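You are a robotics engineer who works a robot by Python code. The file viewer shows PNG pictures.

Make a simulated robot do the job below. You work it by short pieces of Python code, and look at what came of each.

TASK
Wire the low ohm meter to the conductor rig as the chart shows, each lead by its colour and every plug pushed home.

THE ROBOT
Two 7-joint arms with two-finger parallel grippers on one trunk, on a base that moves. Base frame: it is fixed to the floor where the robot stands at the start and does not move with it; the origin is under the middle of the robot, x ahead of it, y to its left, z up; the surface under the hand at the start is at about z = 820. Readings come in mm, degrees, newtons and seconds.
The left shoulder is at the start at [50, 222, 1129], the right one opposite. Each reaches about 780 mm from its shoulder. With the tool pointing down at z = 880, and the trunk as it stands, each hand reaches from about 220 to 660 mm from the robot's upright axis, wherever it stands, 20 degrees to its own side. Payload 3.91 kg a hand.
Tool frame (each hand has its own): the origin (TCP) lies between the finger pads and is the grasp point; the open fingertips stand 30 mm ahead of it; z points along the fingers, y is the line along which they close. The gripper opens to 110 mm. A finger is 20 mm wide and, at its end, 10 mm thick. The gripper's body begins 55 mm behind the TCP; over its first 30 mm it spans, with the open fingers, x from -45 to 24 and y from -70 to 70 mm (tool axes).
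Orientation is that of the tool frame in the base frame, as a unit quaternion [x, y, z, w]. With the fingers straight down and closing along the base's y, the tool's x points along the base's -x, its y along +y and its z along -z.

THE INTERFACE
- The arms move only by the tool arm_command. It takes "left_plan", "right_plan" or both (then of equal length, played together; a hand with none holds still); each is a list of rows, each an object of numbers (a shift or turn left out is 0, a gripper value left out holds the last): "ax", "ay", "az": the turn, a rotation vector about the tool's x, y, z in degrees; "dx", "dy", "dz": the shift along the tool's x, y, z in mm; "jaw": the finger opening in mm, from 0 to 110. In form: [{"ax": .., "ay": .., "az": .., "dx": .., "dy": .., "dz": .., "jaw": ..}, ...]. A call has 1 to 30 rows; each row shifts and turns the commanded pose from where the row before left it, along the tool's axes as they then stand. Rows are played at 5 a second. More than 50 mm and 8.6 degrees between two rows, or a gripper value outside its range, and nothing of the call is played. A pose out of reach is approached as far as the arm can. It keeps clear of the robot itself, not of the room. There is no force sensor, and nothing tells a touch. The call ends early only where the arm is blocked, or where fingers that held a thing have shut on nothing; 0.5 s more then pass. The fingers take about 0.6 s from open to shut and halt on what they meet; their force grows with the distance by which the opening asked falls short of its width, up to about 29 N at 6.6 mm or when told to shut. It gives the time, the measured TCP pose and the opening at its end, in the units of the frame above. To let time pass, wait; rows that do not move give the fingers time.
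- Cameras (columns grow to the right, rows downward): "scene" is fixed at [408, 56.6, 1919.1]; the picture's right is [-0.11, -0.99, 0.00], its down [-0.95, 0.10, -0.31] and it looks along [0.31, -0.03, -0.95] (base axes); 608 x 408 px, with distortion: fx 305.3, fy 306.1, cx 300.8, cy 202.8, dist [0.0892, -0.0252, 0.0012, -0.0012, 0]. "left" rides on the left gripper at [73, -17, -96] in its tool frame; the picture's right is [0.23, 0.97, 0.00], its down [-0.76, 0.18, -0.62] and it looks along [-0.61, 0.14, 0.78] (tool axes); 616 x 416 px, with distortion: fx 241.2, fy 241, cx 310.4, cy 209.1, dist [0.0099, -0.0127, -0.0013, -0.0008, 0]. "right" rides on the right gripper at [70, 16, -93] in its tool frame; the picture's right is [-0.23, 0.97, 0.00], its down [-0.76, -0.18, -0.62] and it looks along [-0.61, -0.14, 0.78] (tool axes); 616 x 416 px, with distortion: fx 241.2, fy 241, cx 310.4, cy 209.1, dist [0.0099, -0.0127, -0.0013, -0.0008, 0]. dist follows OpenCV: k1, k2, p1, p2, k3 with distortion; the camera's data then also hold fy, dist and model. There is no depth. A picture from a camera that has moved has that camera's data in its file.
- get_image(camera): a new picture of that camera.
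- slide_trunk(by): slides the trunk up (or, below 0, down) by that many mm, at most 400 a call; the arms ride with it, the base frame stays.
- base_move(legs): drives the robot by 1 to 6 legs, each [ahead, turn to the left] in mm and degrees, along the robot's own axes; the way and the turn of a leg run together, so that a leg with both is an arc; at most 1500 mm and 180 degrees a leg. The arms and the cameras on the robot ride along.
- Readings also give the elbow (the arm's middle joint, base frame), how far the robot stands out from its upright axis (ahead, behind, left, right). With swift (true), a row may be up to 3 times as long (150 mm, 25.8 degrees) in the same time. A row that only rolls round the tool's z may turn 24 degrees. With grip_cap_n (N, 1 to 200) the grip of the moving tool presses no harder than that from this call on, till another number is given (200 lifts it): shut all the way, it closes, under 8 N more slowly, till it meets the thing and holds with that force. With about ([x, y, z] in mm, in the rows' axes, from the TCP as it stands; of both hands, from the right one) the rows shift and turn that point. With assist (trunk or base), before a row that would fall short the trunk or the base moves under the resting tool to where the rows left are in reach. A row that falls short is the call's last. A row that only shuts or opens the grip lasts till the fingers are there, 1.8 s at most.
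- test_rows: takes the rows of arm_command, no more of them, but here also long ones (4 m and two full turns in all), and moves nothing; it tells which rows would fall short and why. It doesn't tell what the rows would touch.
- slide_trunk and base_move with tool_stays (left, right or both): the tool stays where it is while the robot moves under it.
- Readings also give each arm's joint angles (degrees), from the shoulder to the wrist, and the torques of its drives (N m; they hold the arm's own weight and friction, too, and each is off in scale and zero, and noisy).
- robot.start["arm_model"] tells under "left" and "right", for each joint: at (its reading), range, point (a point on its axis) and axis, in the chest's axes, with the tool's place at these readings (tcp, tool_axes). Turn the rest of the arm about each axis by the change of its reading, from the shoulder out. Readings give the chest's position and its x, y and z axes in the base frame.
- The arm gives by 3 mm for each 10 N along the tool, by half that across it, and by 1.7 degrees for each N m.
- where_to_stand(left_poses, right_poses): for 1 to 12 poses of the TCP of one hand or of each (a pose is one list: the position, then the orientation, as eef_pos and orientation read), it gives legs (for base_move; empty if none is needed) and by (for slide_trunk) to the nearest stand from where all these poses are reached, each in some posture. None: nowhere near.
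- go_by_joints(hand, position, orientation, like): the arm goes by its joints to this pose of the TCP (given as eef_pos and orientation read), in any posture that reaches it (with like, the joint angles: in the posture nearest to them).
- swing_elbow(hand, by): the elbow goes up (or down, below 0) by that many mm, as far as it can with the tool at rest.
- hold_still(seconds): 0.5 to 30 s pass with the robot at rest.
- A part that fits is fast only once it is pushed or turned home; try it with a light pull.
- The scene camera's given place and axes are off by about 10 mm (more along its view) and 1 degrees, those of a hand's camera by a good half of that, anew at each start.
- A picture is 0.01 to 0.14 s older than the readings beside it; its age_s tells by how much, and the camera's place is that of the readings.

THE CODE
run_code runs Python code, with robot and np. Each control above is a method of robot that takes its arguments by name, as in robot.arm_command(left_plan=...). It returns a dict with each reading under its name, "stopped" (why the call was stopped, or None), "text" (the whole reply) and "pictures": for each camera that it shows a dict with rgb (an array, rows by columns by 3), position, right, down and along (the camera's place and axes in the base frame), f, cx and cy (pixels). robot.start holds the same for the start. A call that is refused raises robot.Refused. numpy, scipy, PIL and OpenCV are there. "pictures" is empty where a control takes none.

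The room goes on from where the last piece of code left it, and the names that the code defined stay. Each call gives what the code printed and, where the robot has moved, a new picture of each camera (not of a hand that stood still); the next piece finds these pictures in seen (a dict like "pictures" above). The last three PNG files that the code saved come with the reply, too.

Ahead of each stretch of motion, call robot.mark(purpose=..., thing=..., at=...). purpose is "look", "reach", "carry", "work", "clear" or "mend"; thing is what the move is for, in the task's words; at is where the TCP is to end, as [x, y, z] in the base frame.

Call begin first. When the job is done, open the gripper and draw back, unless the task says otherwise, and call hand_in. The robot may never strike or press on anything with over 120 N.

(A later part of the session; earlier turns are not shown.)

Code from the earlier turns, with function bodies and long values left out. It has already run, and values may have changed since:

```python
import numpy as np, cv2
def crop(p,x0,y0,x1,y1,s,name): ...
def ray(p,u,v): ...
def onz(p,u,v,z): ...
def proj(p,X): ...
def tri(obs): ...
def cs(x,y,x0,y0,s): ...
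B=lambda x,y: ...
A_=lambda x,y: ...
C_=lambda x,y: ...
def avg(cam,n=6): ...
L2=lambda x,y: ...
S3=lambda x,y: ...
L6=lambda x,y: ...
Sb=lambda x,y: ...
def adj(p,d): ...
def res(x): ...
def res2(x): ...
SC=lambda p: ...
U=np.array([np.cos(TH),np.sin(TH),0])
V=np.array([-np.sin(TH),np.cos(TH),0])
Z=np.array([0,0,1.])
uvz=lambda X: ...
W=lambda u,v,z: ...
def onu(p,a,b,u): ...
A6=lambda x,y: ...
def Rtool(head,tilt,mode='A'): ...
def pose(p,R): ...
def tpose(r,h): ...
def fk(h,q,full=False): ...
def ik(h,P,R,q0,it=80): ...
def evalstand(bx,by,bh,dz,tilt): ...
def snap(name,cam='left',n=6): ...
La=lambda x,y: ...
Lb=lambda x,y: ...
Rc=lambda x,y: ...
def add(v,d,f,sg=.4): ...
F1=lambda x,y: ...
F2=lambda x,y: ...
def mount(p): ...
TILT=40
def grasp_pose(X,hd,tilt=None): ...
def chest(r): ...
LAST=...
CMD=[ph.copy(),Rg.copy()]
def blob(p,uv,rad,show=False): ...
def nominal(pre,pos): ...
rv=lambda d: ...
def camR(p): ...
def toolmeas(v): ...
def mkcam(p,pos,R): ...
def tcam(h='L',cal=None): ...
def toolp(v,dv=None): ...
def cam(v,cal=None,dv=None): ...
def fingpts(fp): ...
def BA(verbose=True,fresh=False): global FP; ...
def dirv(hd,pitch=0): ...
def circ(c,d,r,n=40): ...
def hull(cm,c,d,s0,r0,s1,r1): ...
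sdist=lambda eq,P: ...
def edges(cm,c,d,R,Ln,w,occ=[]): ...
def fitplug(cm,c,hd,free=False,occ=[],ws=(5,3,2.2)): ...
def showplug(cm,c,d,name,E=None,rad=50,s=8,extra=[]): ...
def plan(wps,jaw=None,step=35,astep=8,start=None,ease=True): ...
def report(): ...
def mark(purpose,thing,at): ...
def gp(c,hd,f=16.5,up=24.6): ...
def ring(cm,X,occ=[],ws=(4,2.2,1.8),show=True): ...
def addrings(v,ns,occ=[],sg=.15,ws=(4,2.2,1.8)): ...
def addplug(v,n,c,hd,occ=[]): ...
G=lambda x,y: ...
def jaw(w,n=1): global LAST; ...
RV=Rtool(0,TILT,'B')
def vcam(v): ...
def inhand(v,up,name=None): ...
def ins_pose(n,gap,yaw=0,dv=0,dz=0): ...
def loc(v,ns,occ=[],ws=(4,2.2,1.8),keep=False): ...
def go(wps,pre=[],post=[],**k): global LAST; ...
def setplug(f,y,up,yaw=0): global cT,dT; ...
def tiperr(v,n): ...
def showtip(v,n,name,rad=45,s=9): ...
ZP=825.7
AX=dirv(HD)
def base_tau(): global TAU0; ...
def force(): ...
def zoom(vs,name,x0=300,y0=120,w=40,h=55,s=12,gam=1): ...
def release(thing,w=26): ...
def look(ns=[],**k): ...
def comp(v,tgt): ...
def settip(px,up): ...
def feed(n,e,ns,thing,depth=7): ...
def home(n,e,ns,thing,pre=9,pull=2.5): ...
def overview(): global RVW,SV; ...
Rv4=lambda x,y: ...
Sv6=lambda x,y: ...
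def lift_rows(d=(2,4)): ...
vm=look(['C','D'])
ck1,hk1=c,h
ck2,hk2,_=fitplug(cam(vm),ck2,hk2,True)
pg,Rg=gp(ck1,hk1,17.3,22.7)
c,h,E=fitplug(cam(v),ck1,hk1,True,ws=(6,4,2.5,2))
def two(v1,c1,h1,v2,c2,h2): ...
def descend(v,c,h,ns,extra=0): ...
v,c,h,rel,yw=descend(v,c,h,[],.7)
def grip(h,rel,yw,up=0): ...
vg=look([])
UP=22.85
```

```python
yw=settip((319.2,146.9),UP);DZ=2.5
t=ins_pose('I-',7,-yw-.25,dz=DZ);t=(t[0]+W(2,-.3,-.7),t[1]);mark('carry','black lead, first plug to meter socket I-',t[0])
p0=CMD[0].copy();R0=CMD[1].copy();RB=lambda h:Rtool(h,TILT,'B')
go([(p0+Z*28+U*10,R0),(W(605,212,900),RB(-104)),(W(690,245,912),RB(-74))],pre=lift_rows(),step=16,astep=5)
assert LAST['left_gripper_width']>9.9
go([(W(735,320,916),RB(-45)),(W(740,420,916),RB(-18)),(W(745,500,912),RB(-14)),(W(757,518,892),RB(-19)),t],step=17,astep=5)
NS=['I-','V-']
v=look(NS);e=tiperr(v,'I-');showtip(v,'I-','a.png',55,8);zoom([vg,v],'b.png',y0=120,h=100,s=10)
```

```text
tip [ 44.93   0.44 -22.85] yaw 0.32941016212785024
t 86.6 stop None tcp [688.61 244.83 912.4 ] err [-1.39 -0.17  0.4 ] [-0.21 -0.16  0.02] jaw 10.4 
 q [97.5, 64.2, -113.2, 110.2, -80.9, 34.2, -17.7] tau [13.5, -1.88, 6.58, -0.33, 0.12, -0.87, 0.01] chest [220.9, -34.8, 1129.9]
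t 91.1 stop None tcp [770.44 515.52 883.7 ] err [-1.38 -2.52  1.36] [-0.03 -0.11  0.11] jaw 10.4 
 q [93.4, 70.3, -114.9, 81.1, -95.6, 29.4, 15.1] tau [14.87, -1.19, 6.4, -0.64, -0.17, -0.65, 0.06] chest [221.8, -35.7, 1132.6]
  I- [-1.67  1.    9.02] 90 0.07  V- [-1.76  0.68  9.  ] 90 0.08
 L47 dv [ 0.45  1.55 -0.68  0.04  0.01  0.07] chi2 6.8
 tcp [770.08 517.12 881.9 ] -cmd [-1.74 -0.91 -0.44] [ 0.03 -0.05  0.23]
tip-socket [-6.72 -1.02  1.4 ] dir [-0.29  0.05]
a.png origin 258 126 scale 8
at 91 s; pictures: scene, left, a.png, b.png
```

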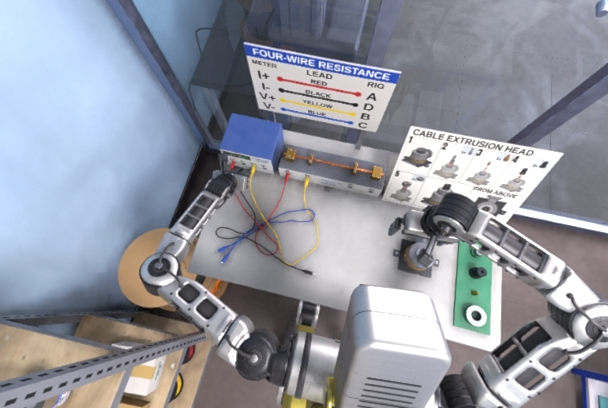

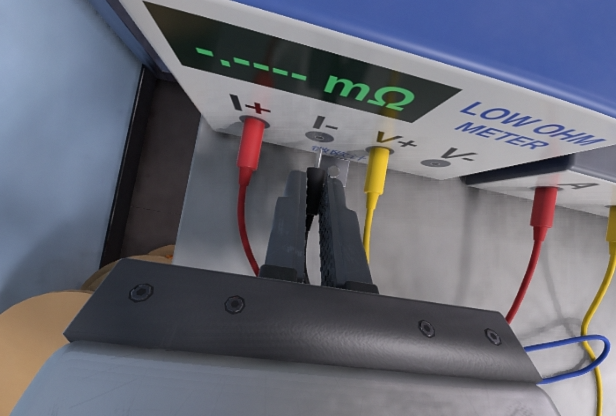

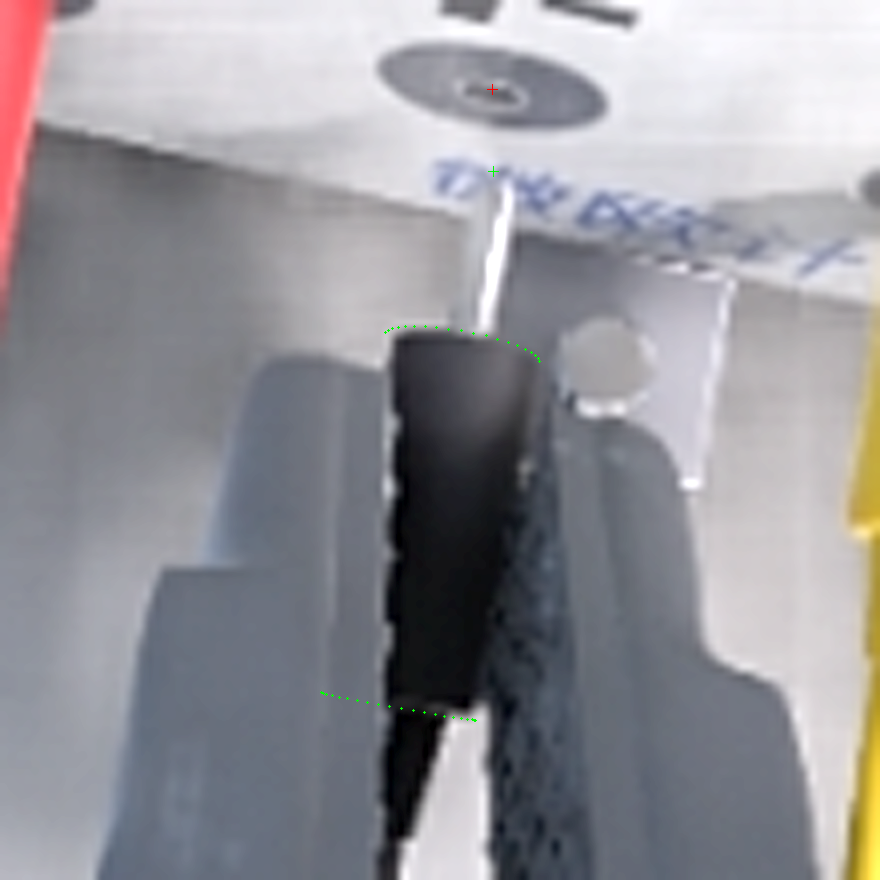

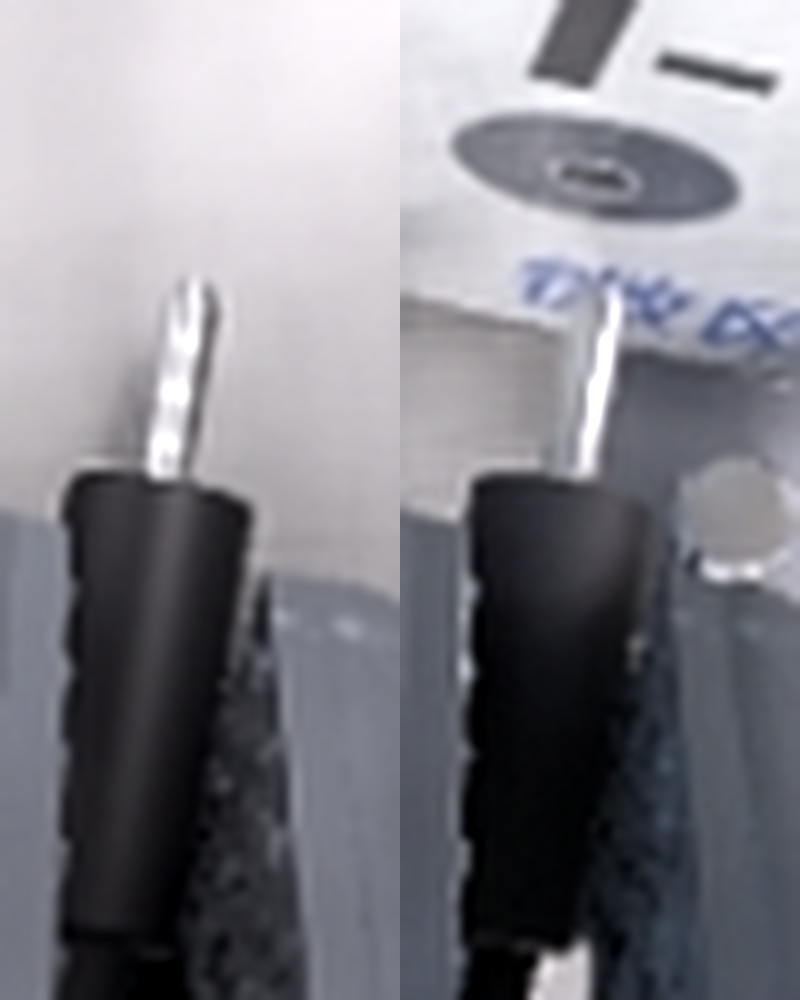

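```python
settip((319.6,147.0),UP);e=tiperr(v,'I-');NS=['V-']
v,e,F=feed('I-',e,NS,'black lead, push plug home in I-',6)
if e[0]>3:
    v,e=home('I-',e,NS,'black lead, light pull on plug in I-',7,3.7);overview()
```

```text
tip [ 44.93   0.18 -22.85] yaw -0.11581543376240525
tip-socket [-6.73 -1.28  1.4 ] dir [-0.74  0.05]
t 92.6 stop None tcp [781.56 519.45 882.3 ] err [-2.98  0.2  -1.14] [0.05 0.12 0.14] jaw 10.4 
 q [92.7, 68.2, -114.1, 77.8, -92.8, 29.7, 12.6] tau [16.02, -2.3, 6.97, -0.8, -0.16, -1.33, 0.04] chest [221.5, -35.7, 1132.6]
 push N [ 4.4 -0.3 -0.7]
  V- [-1.65 -1.39  9.14] 90 0.07
 L48 dv [ 0.54  0.34 -0.23  0.01 -0.01  0.03] chi2 1.0
 tcp [780.85 518.71 882.48] -cmd [-3.7  -0.54 -0.96] [0.11 0.12 0.21]
tip-socket [3.98 0.33 1.85] dir [-0.75 -0.12]
a.png origin 263 131 scale 8
t 94.1 stop None tcp [790.83 518.94 883.9 ] err [-10.44  -0.23   0.46] [-0.    0.85  0.28] jaw 10.4 
 q [91.7, 65.6, -113.1, 74.0, -89.5, 30.7, 9.7] tau [20.86, -5.21, 9.12, -1.9, -0.44, -3.71, 0.05] chest [219.4, -35.0, 1133.0]
 push N [18.8  0.9 -1.7]
  V- [-2.39 -2.23  9.32] 90 0.09
 L49 dv [ 0.62  0.42 -0.32  0.02 -0.01  0.03] chi2 1.5
 tcp [790.98 518.79 882.97] -cmd [-10.29  -0.39  -0.47] [0.05 0.89 0.31]
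tip-socket [13.79  0.46  1.74] dir [-0.66 -0.89]
t 95.2 stop None tcp [791.12 518.41 883.8 ] err [ 0.55 -0.82  0.36] [0.15 0.14 0.18] jaw 10.4 
 q [91.9, 66.5, -113.3, 75.6, -91.9, 29.7, 11.9] tau [16.72, -0.87, 6.48, 0.21, 0.11, -0.73, 0.01] chest [222.7, -34.4, 1133.3]
 push N [-4.4 -1.9  3.9]
  V- [-0.99 -0.2   9.12] 90 0.09
 L50 dv [ 0.28  0.49 -0.36  0.02 -0.    0.01] chi2 1.0
 tcp [790.85 518.58 882.3 ] -cmd [ 0.28 -0.65 -1.14] [0.19 0.08 0.29]
tip-socket [13.99  0.29  1.69] dir [-0.68 -0.09]
at 95 s; pictures: scene, left, a.png, b.png, c.png
```

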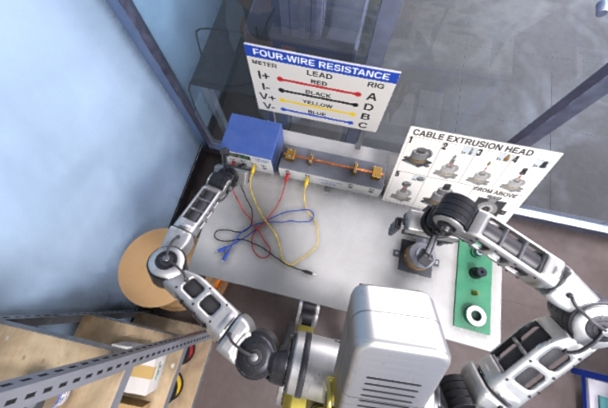

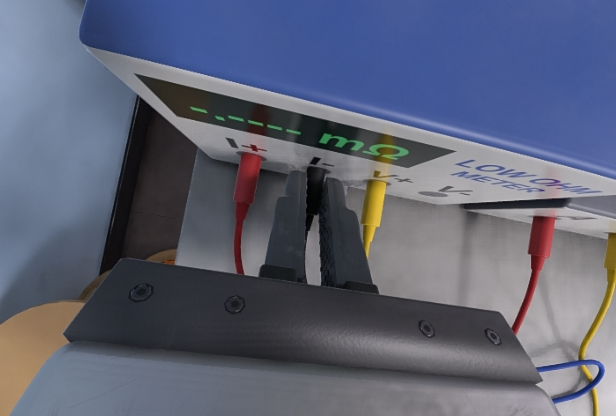

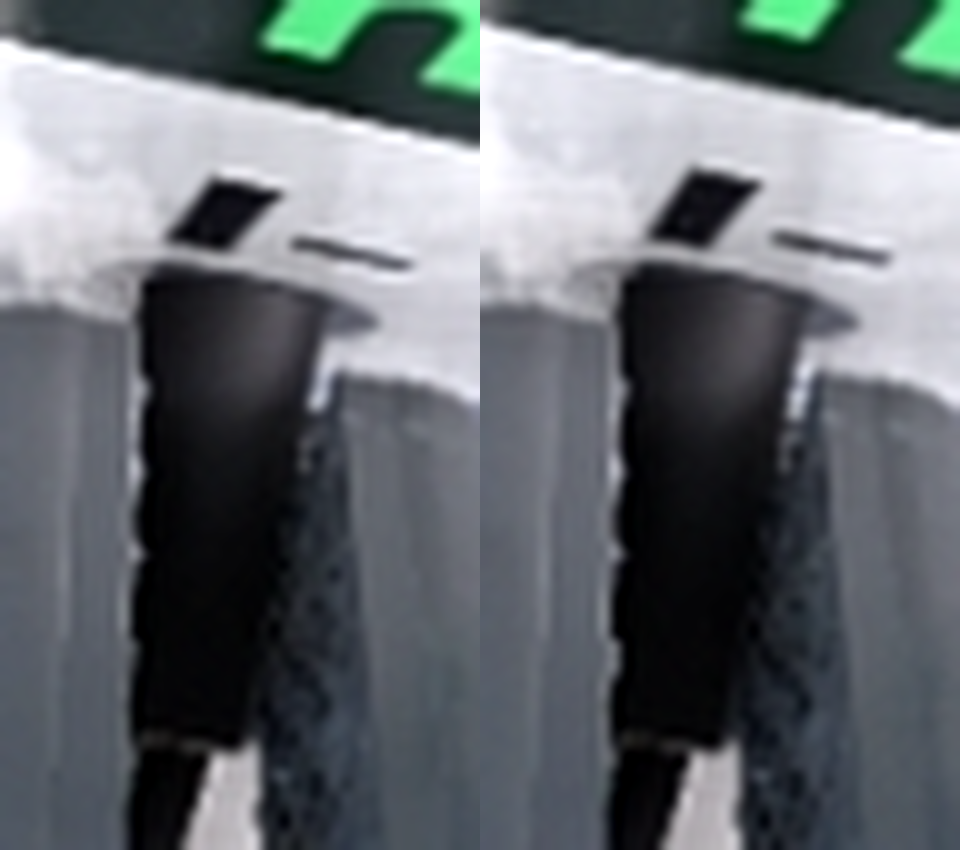

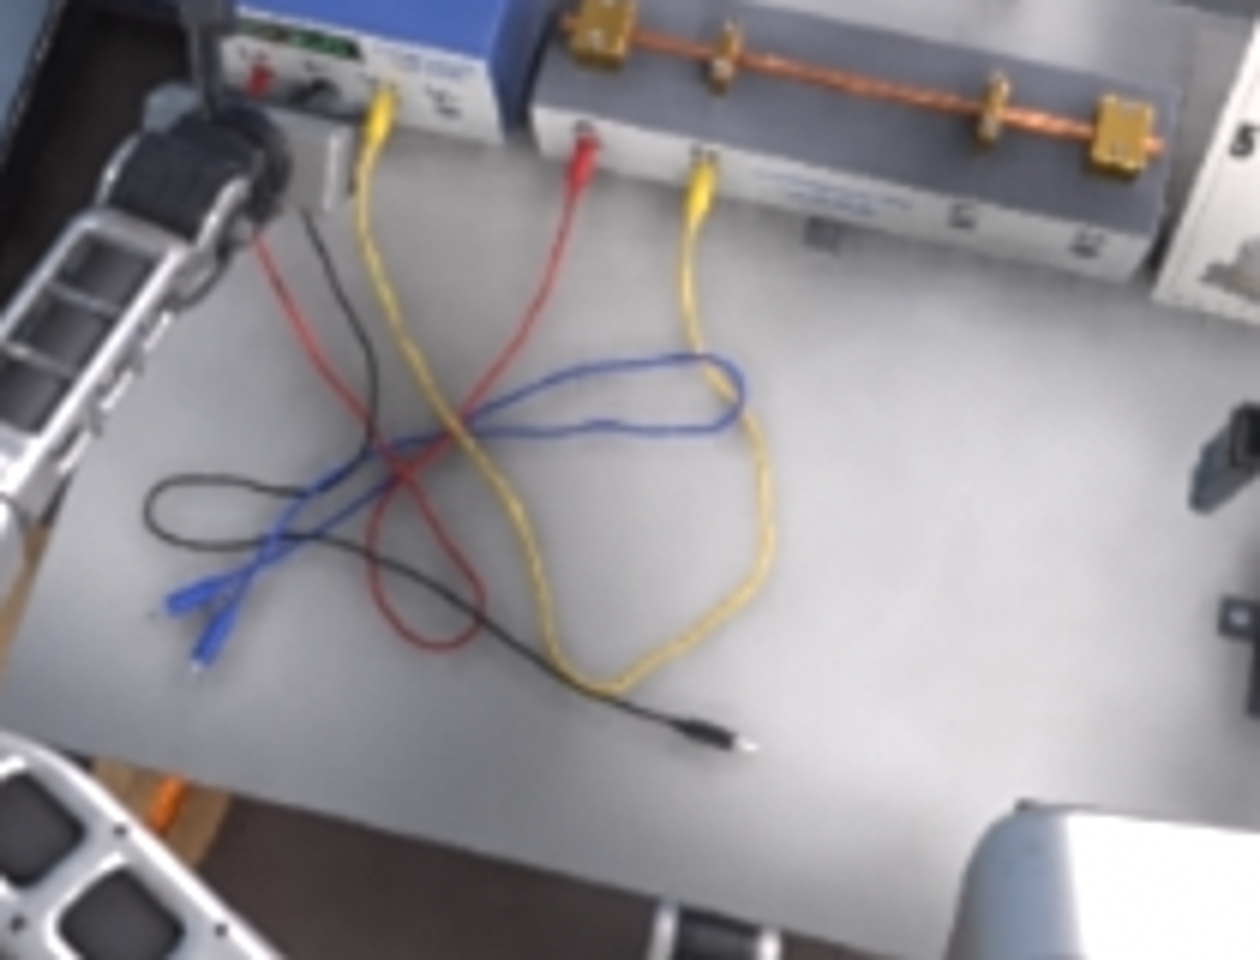

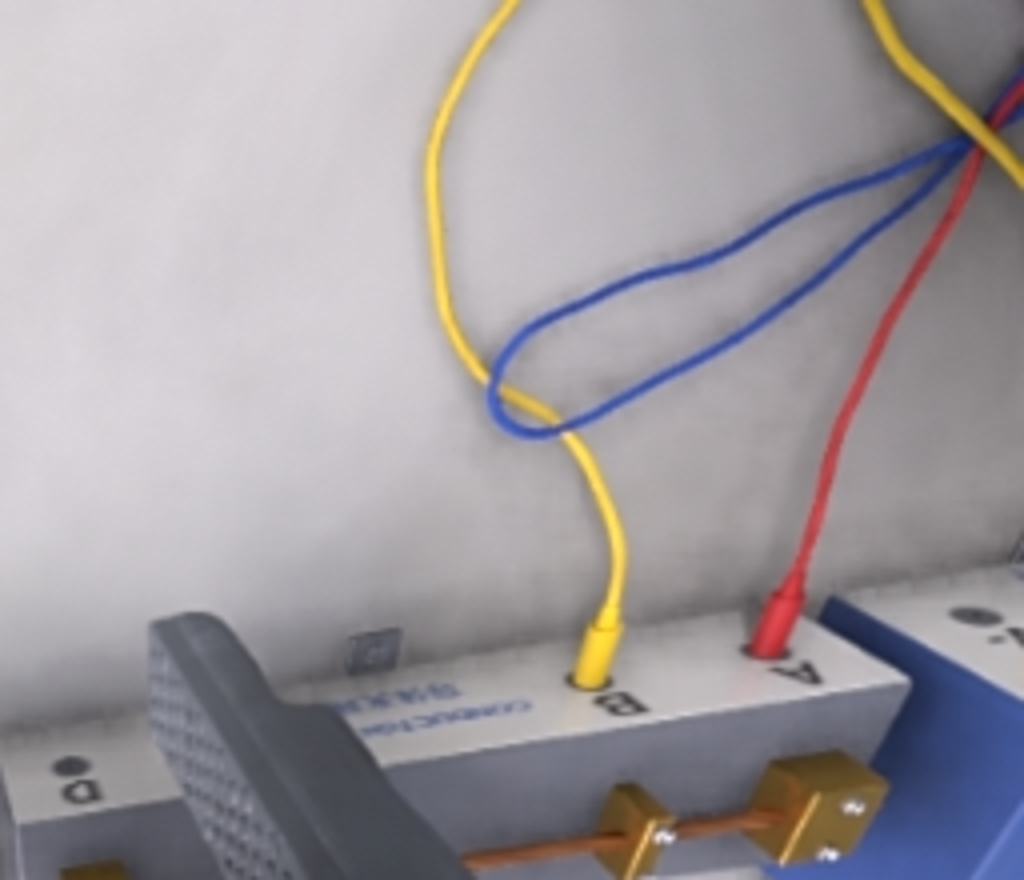

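```python
release('black lead, plug in I-',22)
ck2=W(493.4,192.6,ZP);hk2=-113.5
pg,Rg=gp(ck2,hk2,17.3,22.7);mark('reach','black lead, second plug',pg)
go([(W(755,490,922),RB(-28)),(W(640,340,930),RB(-75)),(W(530,232,900),RB(-106)),(pg+W(1.9,1.2,29.5),Rg)],step=40,jaw=26)
v=look([]);c,h,E=fitplug(cam(v),ck2,hk2,True,ws=(6,4,2.5,2));showplug(cam(v),c,dirv(h),'a.png',E)
assert np.linalg.norm(c-ck2)<5 and abs(h-hk2)<4
v,c,h,rel,yw=descend(v,c,h,[],.3);zoom(['L45',v],'b.png',x0=295,w=55,y0=135,h=100,s=10)
```

```text
t 96.7 stop None tcp [778.01 517.49 905.8 ] err [-2.56 -1.78  0.36] [ 0.1  -0.13 -0.22] jaw 21.3 
 q [97.7, 69.7, -116.1, 80.3, -92.6, 32.2, 12.5] tau [14.82, -2.75, 6.57, -1.0, -0.04, -0.64, 0.04] chest [222.7, -35.2, 1131.2]
t 99.8 stop None tcp [494.75 210.12 880.  ] err [-1.91 -0.93  2.1 ] [0.13 0.15 0.01] jaw 25.6 
 q [92.5, 77.3, -118.4, 133.3, -73.5, 42.6, -56.6] tau [7.99, -0.02, 5.04, 1.06, 0.17, -0.54, 0.04] chest [222.7, -35.2, 1130.7]
 tcp [494.47 210.38 878.79] -cmd [-2.19 -0.66  0.89] [0.09 0.09 0.03]
fit uv [492.6  193.93 825.7 ] hd -113.2 R,L [ 5.75 27.5 ] n 125 med 0.07
a.png origin 257 137 scale 8
t 101.0 stop None tcp [495.03 209.9  850.4 ] err [-1.02 -1.94  3.19] [-0.02  0.01 -0.1 ] jaw 25.5 
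 q [87.7, 75.1, -120.1, 130.5, -75.8, 37.9, -59.0] tau [7.03, -0.13, 4.29, 0.72, 0.06, -0.36, 0.0] chest [222.5, -35.2, 1130.8]
 push N [-0.3 -0.9 -2.9]
 tcp [494.02 210.07 848.97] -cmd [-2.03 -1.77  1.77] [ 0.02  0.01 -0.02]
fit uv [492.78 193.69 825.7 ] hd -112.94 R,L [ 5.75 28.15] n 148 med 0.09
rel [ 16.41  -0.06 -23.29] yaw 0.31828375879213666
as if touching: fit uv [ 15.47   5.34 -22.8 ] hd 0.33 R,L [ 5.73 28.03] n 148 med 0.1
at 101 s; pictures: scene, left, a.png, b.png
```

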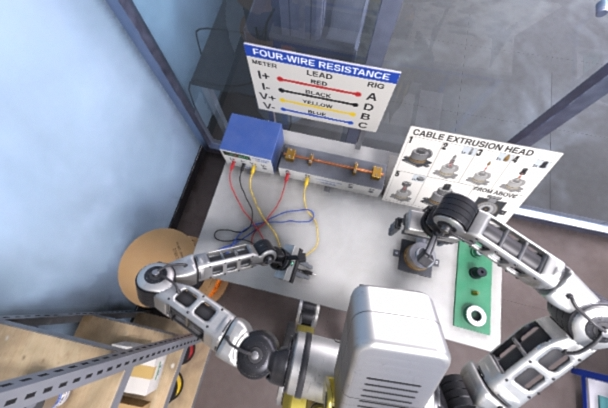

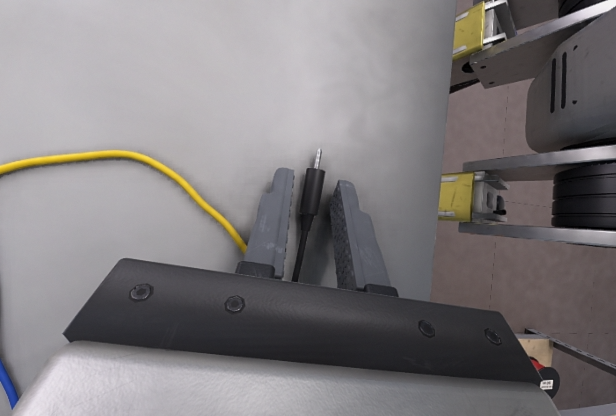

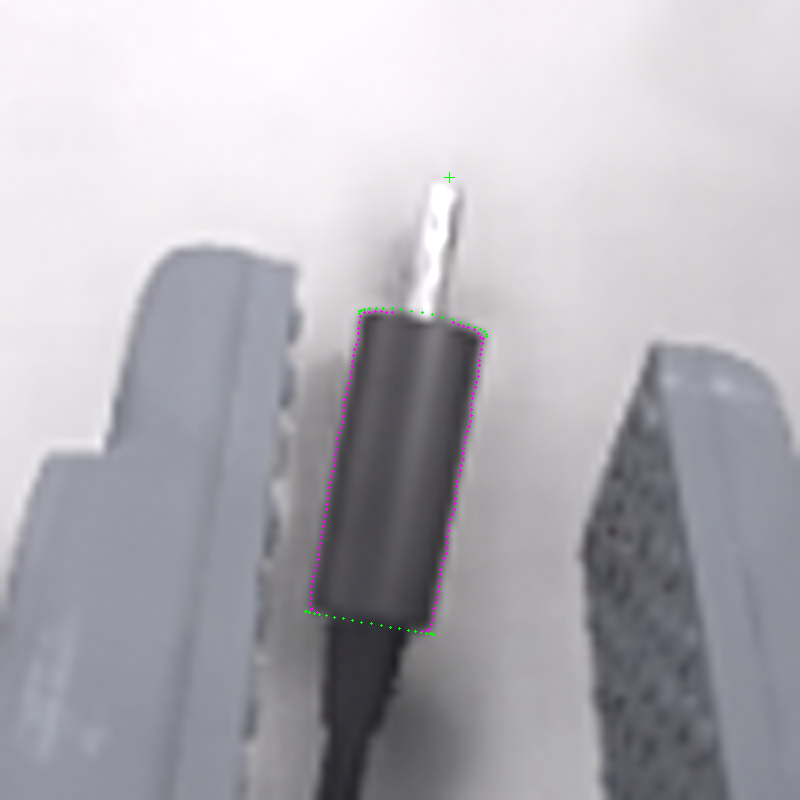

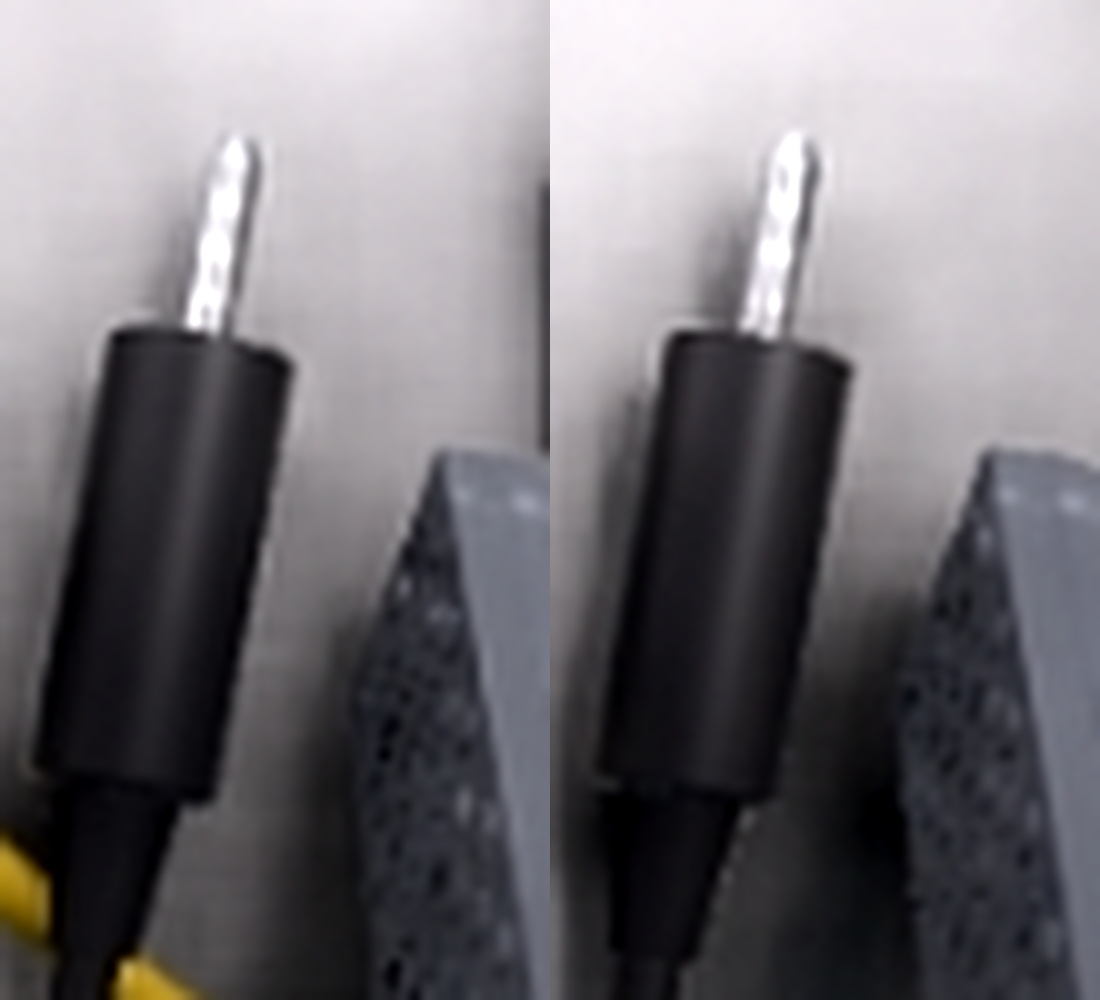

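```python
go([(CMD[0]-dirv(h)*.7+Z*.2,CMD[1])],post=[{'jaw':0}]);vg=look([]);zoom([v,vg],'a.png',y0=135,h=90,s=10)
assert LAST['left_gripper_width']>10.15
setplug(17.2,.25,UP,0);t=ins_pose('D',7,0,dz=DZ);mark('carry','black lead, second plug to rig socket D',t[0])
p0=CMD[0].copy();R0=CMD[1].copy()
w=[(p0+Z*24-V*10+U*6,R0),(W(545,140,884),RB(-97)),(W(620,85,886),RB(-75))]
r=robot.test_rows(left_plan=plan(w+[(W(705,48,886),RB(-42)),t,(t[0]+AX*30,t[1])],step=40))['text'];print(r);assert 'every' in r
go(w,pre=lift_rows(),step=15,astep=5)
v=look([]);zoom([vg,v],'a.png',y0=135,h=90,s=10);overview()
```

```text
t 101.7 stop None tcp [493.08 212.19 850.  ] err [-3.02 -0.35  2.59] [-0.12  0.23 -0.17] jaw 10.5 
 q [87.6, 75.4, -120.0, 130.5, -75.4, 38.1, -59.6] tau [8.67, 0.42, 4.48, 0.36, -0.17, -0.38, 0.05] chest [222.3, -35.2, 1130.7]
 tcp [492.65 211.13 849.1 ] -cmd [-3.45 -1.41  1.7 ] [-0.11  0.17 -0.14]
every row is in reach
t 105.4 stop None tcp [617.71  83.67 888.6 ] err [-2.29 -1.33  2.6 ] [-0.37 -0.04  0.07] jaw 10.5 
 q [84.7, 44.0, -105.0, 124.5, -128.4, 42.2, 38.8] tau [14.14, 0.22, 6.23, 0.73, -0.3, -0.75, 0.07] chest [221.9, -34.7, 1127.8]
 tcp [617.89  83.82 887.13] -cmd [-2.11 -1.18  1.13] [-0.35 -0.    0.14]
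at 105 s; pictures: scene, left, a.png, b.png, c.png
```

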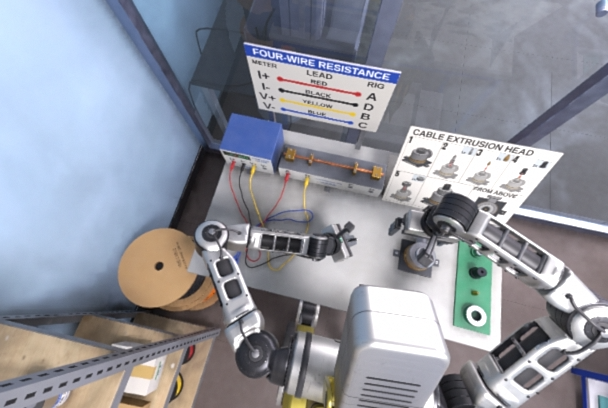

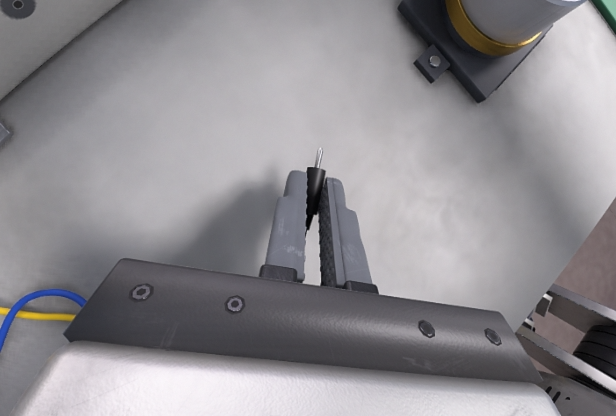

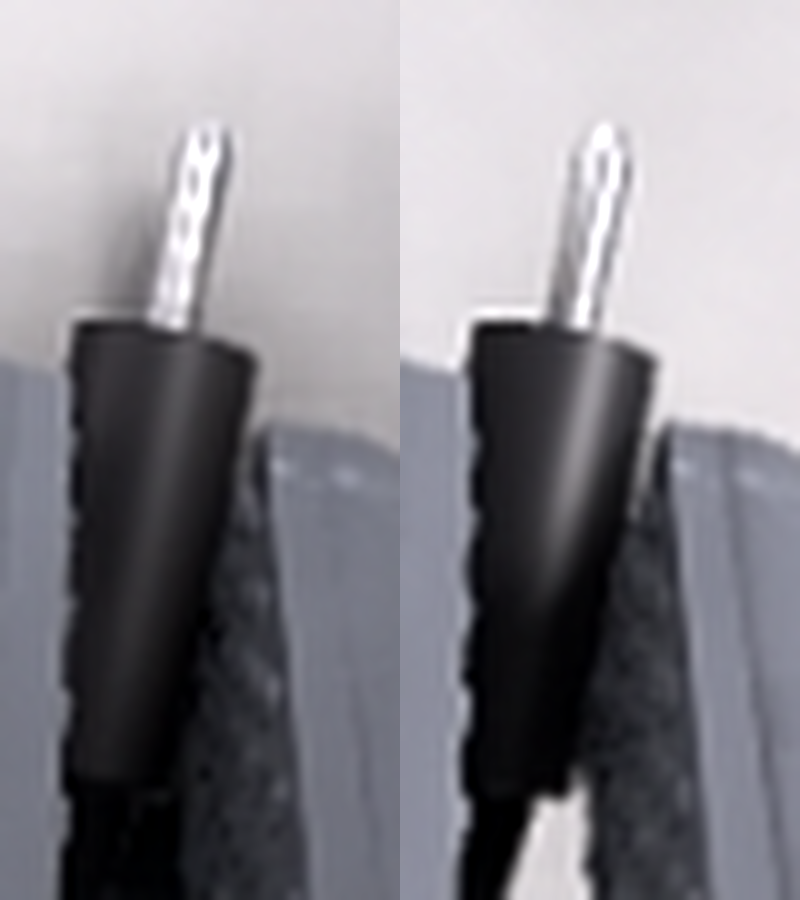

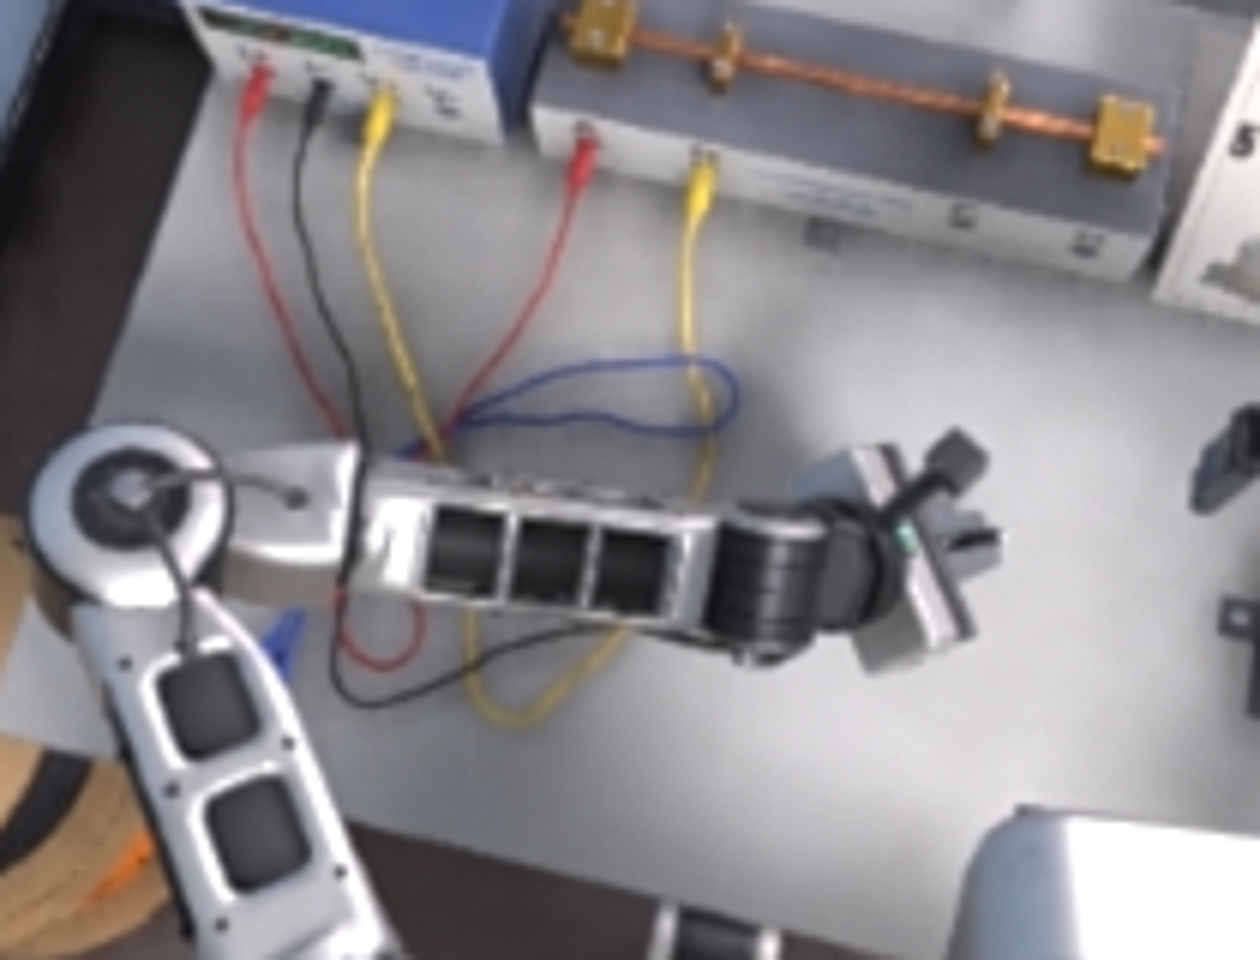

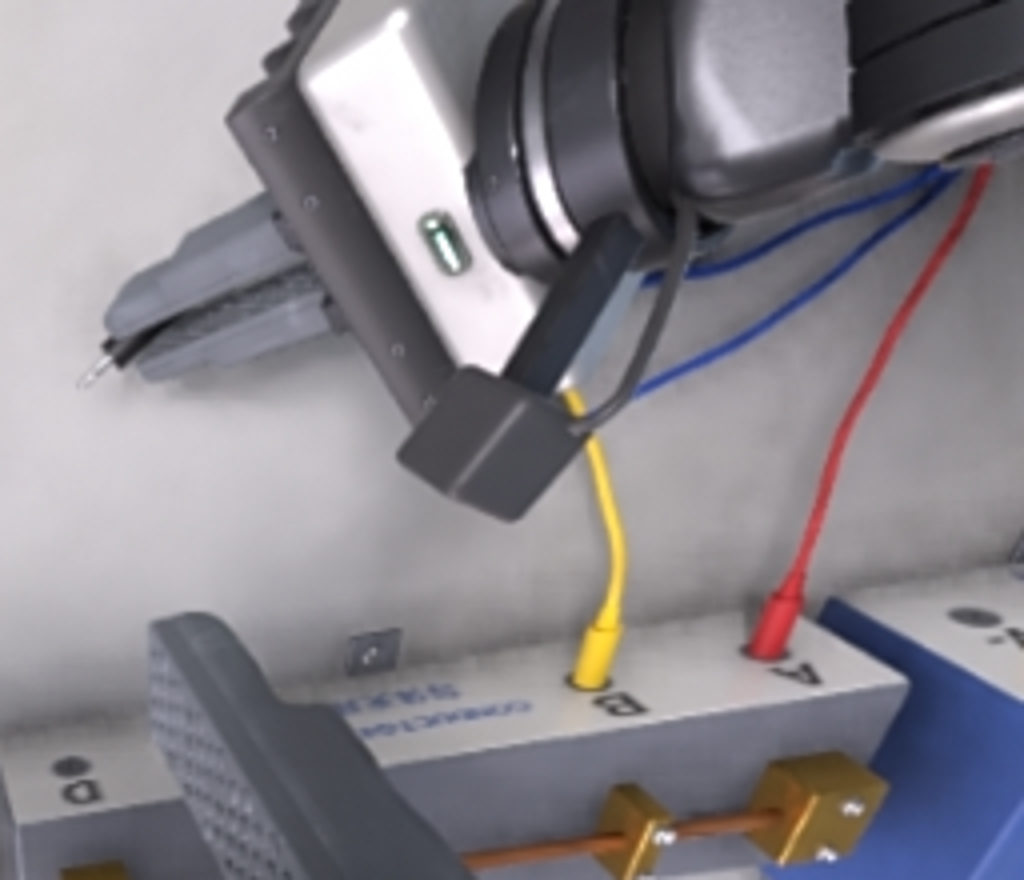

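```python
yw=settip((320.3,146.4),UP);t=comp(v,ins_pose('D',7,-yw,dz=DZ))
go([(W(705,48,886),RB(-42)),(W(748,38,884),RB(-23)),t],step=15,astep=5)
NS=['C','D']
v=look(NS);e=tiperr(v,'D');showtip(v,'D','a.png',55,8);overview();zoom([vg,v],'c.png',y0=120,h=100,s=10)
```

```text
tip [ 45.39  -0.18 -22.85] yaw -0.7441432623406864
t 108.5 stop None tcp [766.9   37.73 881.2 ] err [-2.39 -0.99 -0.72] [-0.16 -0.04 -0.01] jaw 10.5 
 q [77.5, 11.5, -93.8, 87.0, -142.1, 75.9, 83.3] tau [19.27, -1.02, 6.29, 0.35, -0.52, -0.18, 0.0] chest [222.3, -34.2, 1131.1]
  C [ 0.03 -0.46  9.06] 90 0.06  D [-0.63 -0.62  9.1 ] 90 0.06
 L55 dv [ 0.57  0.24 -0.66 -0.02  0.02  0.02] chi2 2.0
 tcp [766.83  37.52 880.95] -cmd [-2.46 -1.2  -0.97] [-0.17 -0.03  0.05]
tip-socket [-7.33 -0.02  0.42] dir [-0.36  0.03]
a.png origin 258 126 scale 8
at 108 s; pictures: scene, left, a.png, b.png, c.png
```

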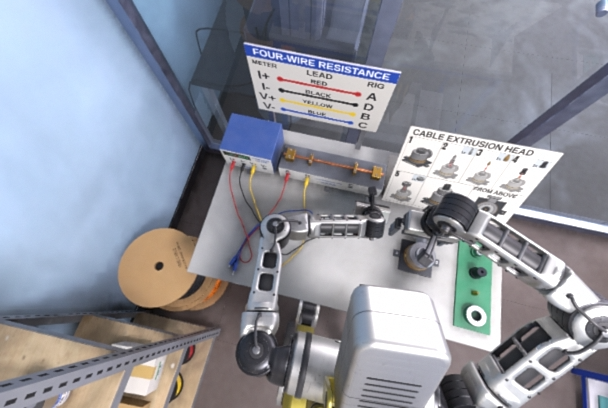

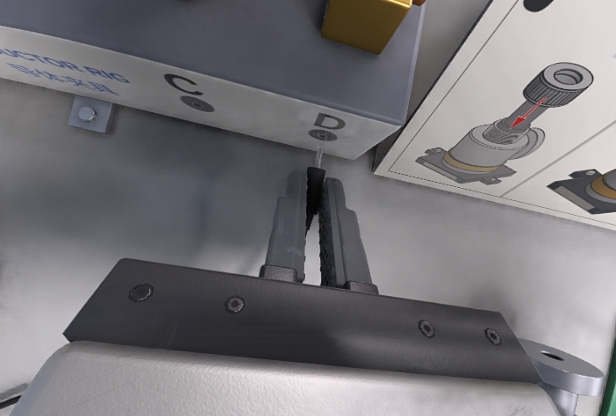

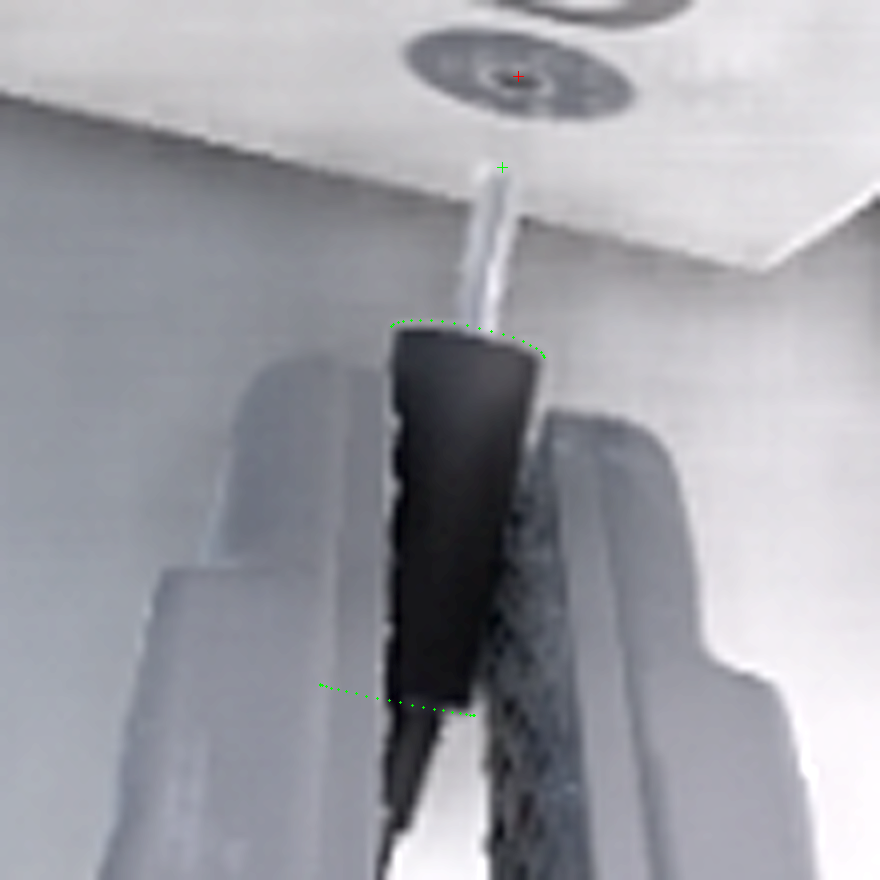

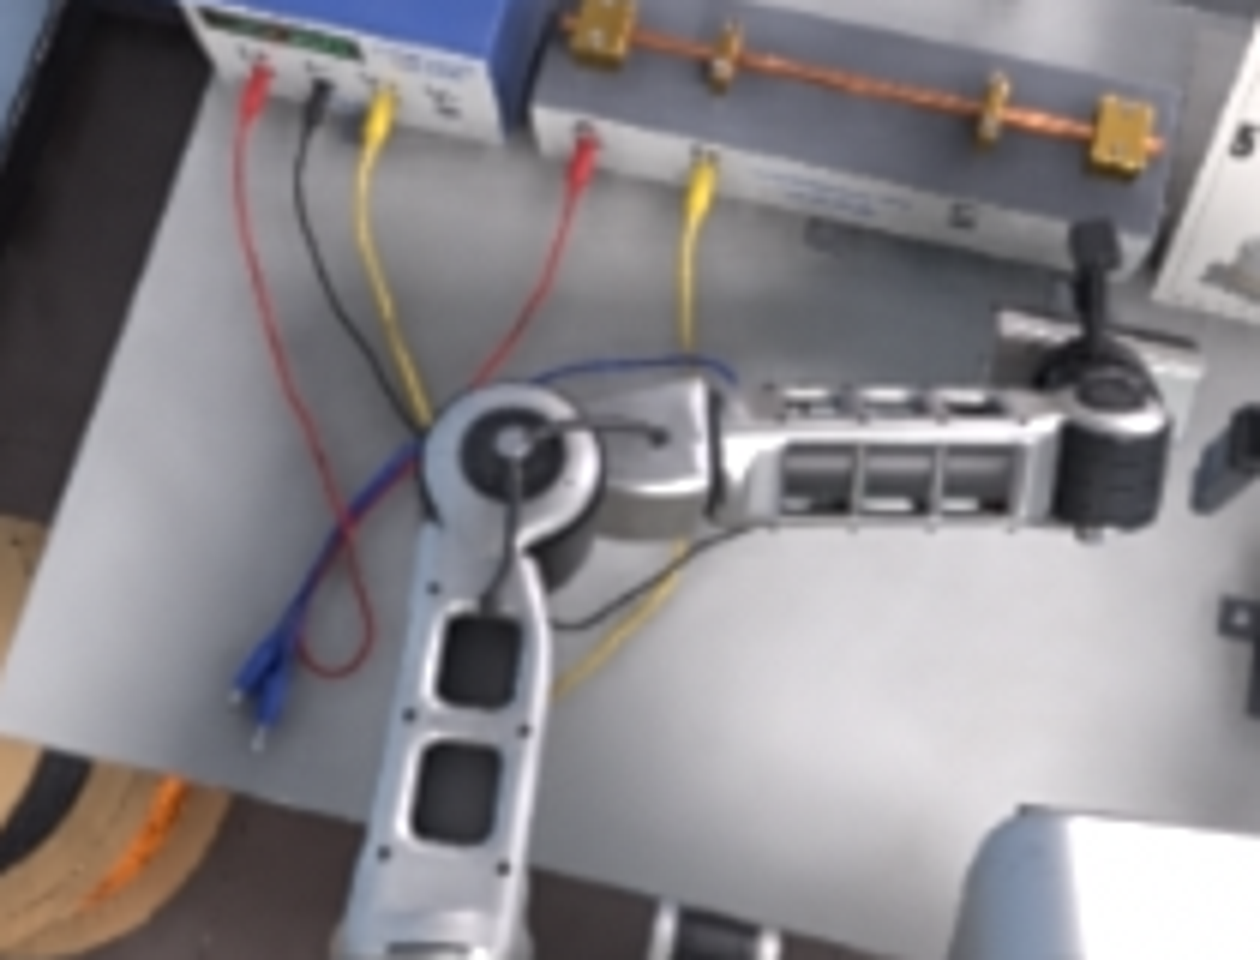

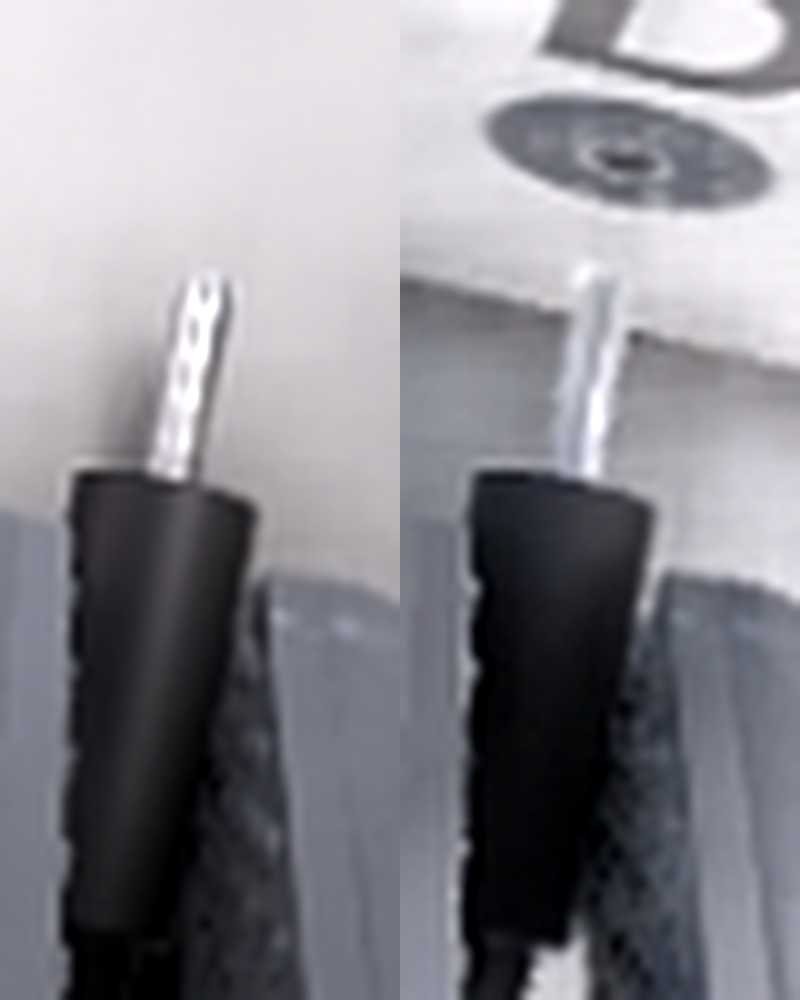

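```python
settip((320.0,146.8),UP);e=tiperr(v,'D');NS=['C'];DZ=2.2
v,e,F=feed('D',e,NS,'black lead, push plug home in D',6)
if e[0]>3:
    v,e=home('D',e,NS,'black lead, light pull on plug in D',10,4);overview()
```

```text
tip [ 45.11  -0.04 -22.85] yaw -0.5026825952681508
tip-socket [-7.62  0.12  0.42] dir [-0.12  0.03]
t 110.0 stop None tcp [779.07  38.33 882.8 ] err [-3.84 -0.21 -0.9 ] [ 0.01  0.51 -0.03] jaw 10.5 
 q [77.8, 10.6, -93.2, 83.5, -140.7, 74.4, 80.9] tau [23.95, -1.51, 7.53, -0.3, -1.19, -0.64, 0.0] chest [222.1, -34.1, 1131.1]
 push N [ 2.  -1.   3.7]
  C [-0.57  1.96  8.93] 90 0.06
 L56 dv [-0.47  0.05 -0.17 -0.    0.01  0.02] chi2 0.5
 tcp [778.66  37.48 882.43] -cmd [-4.24 -1.05 -1.27] [0.06 0.52 0.01]
tip-socket [3.99 0.15 1.48] dir [-0.16 -0.52]
a.png origin 263 131 scale 8
t 111.4 stop None tcp [788.97  37.82 883.2 ] err [-13.64  -0.62  -0.5 ] [ 0.18  1.23 -0.18] jaw 10.5 
 q [77.9, 9.4, -92.7, 79.6, -139.0, 72.9, 78.2] tau [29.12, 1.42, 8.51, -3.35, -3.02, -2.52, 0.01] chest [218.6, -33.6, 1130.9]
 push N [18.4 -5.7  0.9]
  C [ 0.51 -0.68  9.03] 90 0.11
 L57 dv [ 0.05 -0.25 -0.06 -0.    0.   -0.01] chi2 0.1
 tcp [788.74  37.36 882.6 ] -cmd [-13.87  -1.08  -1.1 ] [ 0.2   1.28 -0.15]
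tip-socket [13.76 -0.04  1.05] dir [-0.31 -1.28]
t 112.4 stop None tcp [789.42  36.82 882.8 ] err [ 0.82 -1.69 -0.9 ] [-0.15  0.18 -0.13] jaw 10.5 
 q [77.7, 10.1, -92.9, 81.3, -140.7, 73.2, 79.7] tau [21.21, -1.57, 6.61, 0.97, -0.71, -0.2, 0.07] chest [222.8, -34.3, 1130.3]
 push N [-1.7  0.2  3.1]
  C [-0.91  2.69  8.86] 90 0.09
 L58 dv [-0.5   0.1  -0.13 -0.    0.01  0.02] chi2 0.6
 tcp [788.36  37.24 882.4 ] -cmd [-0.25 -1.27 -1.3 ] [-0.09  0.24 -0.04]
tip-socket [13.81 -0.2   1.67] dir [-0.21 -0.24]
at 112 s; pictures: scene, left, a.png, b.png, c.png
```

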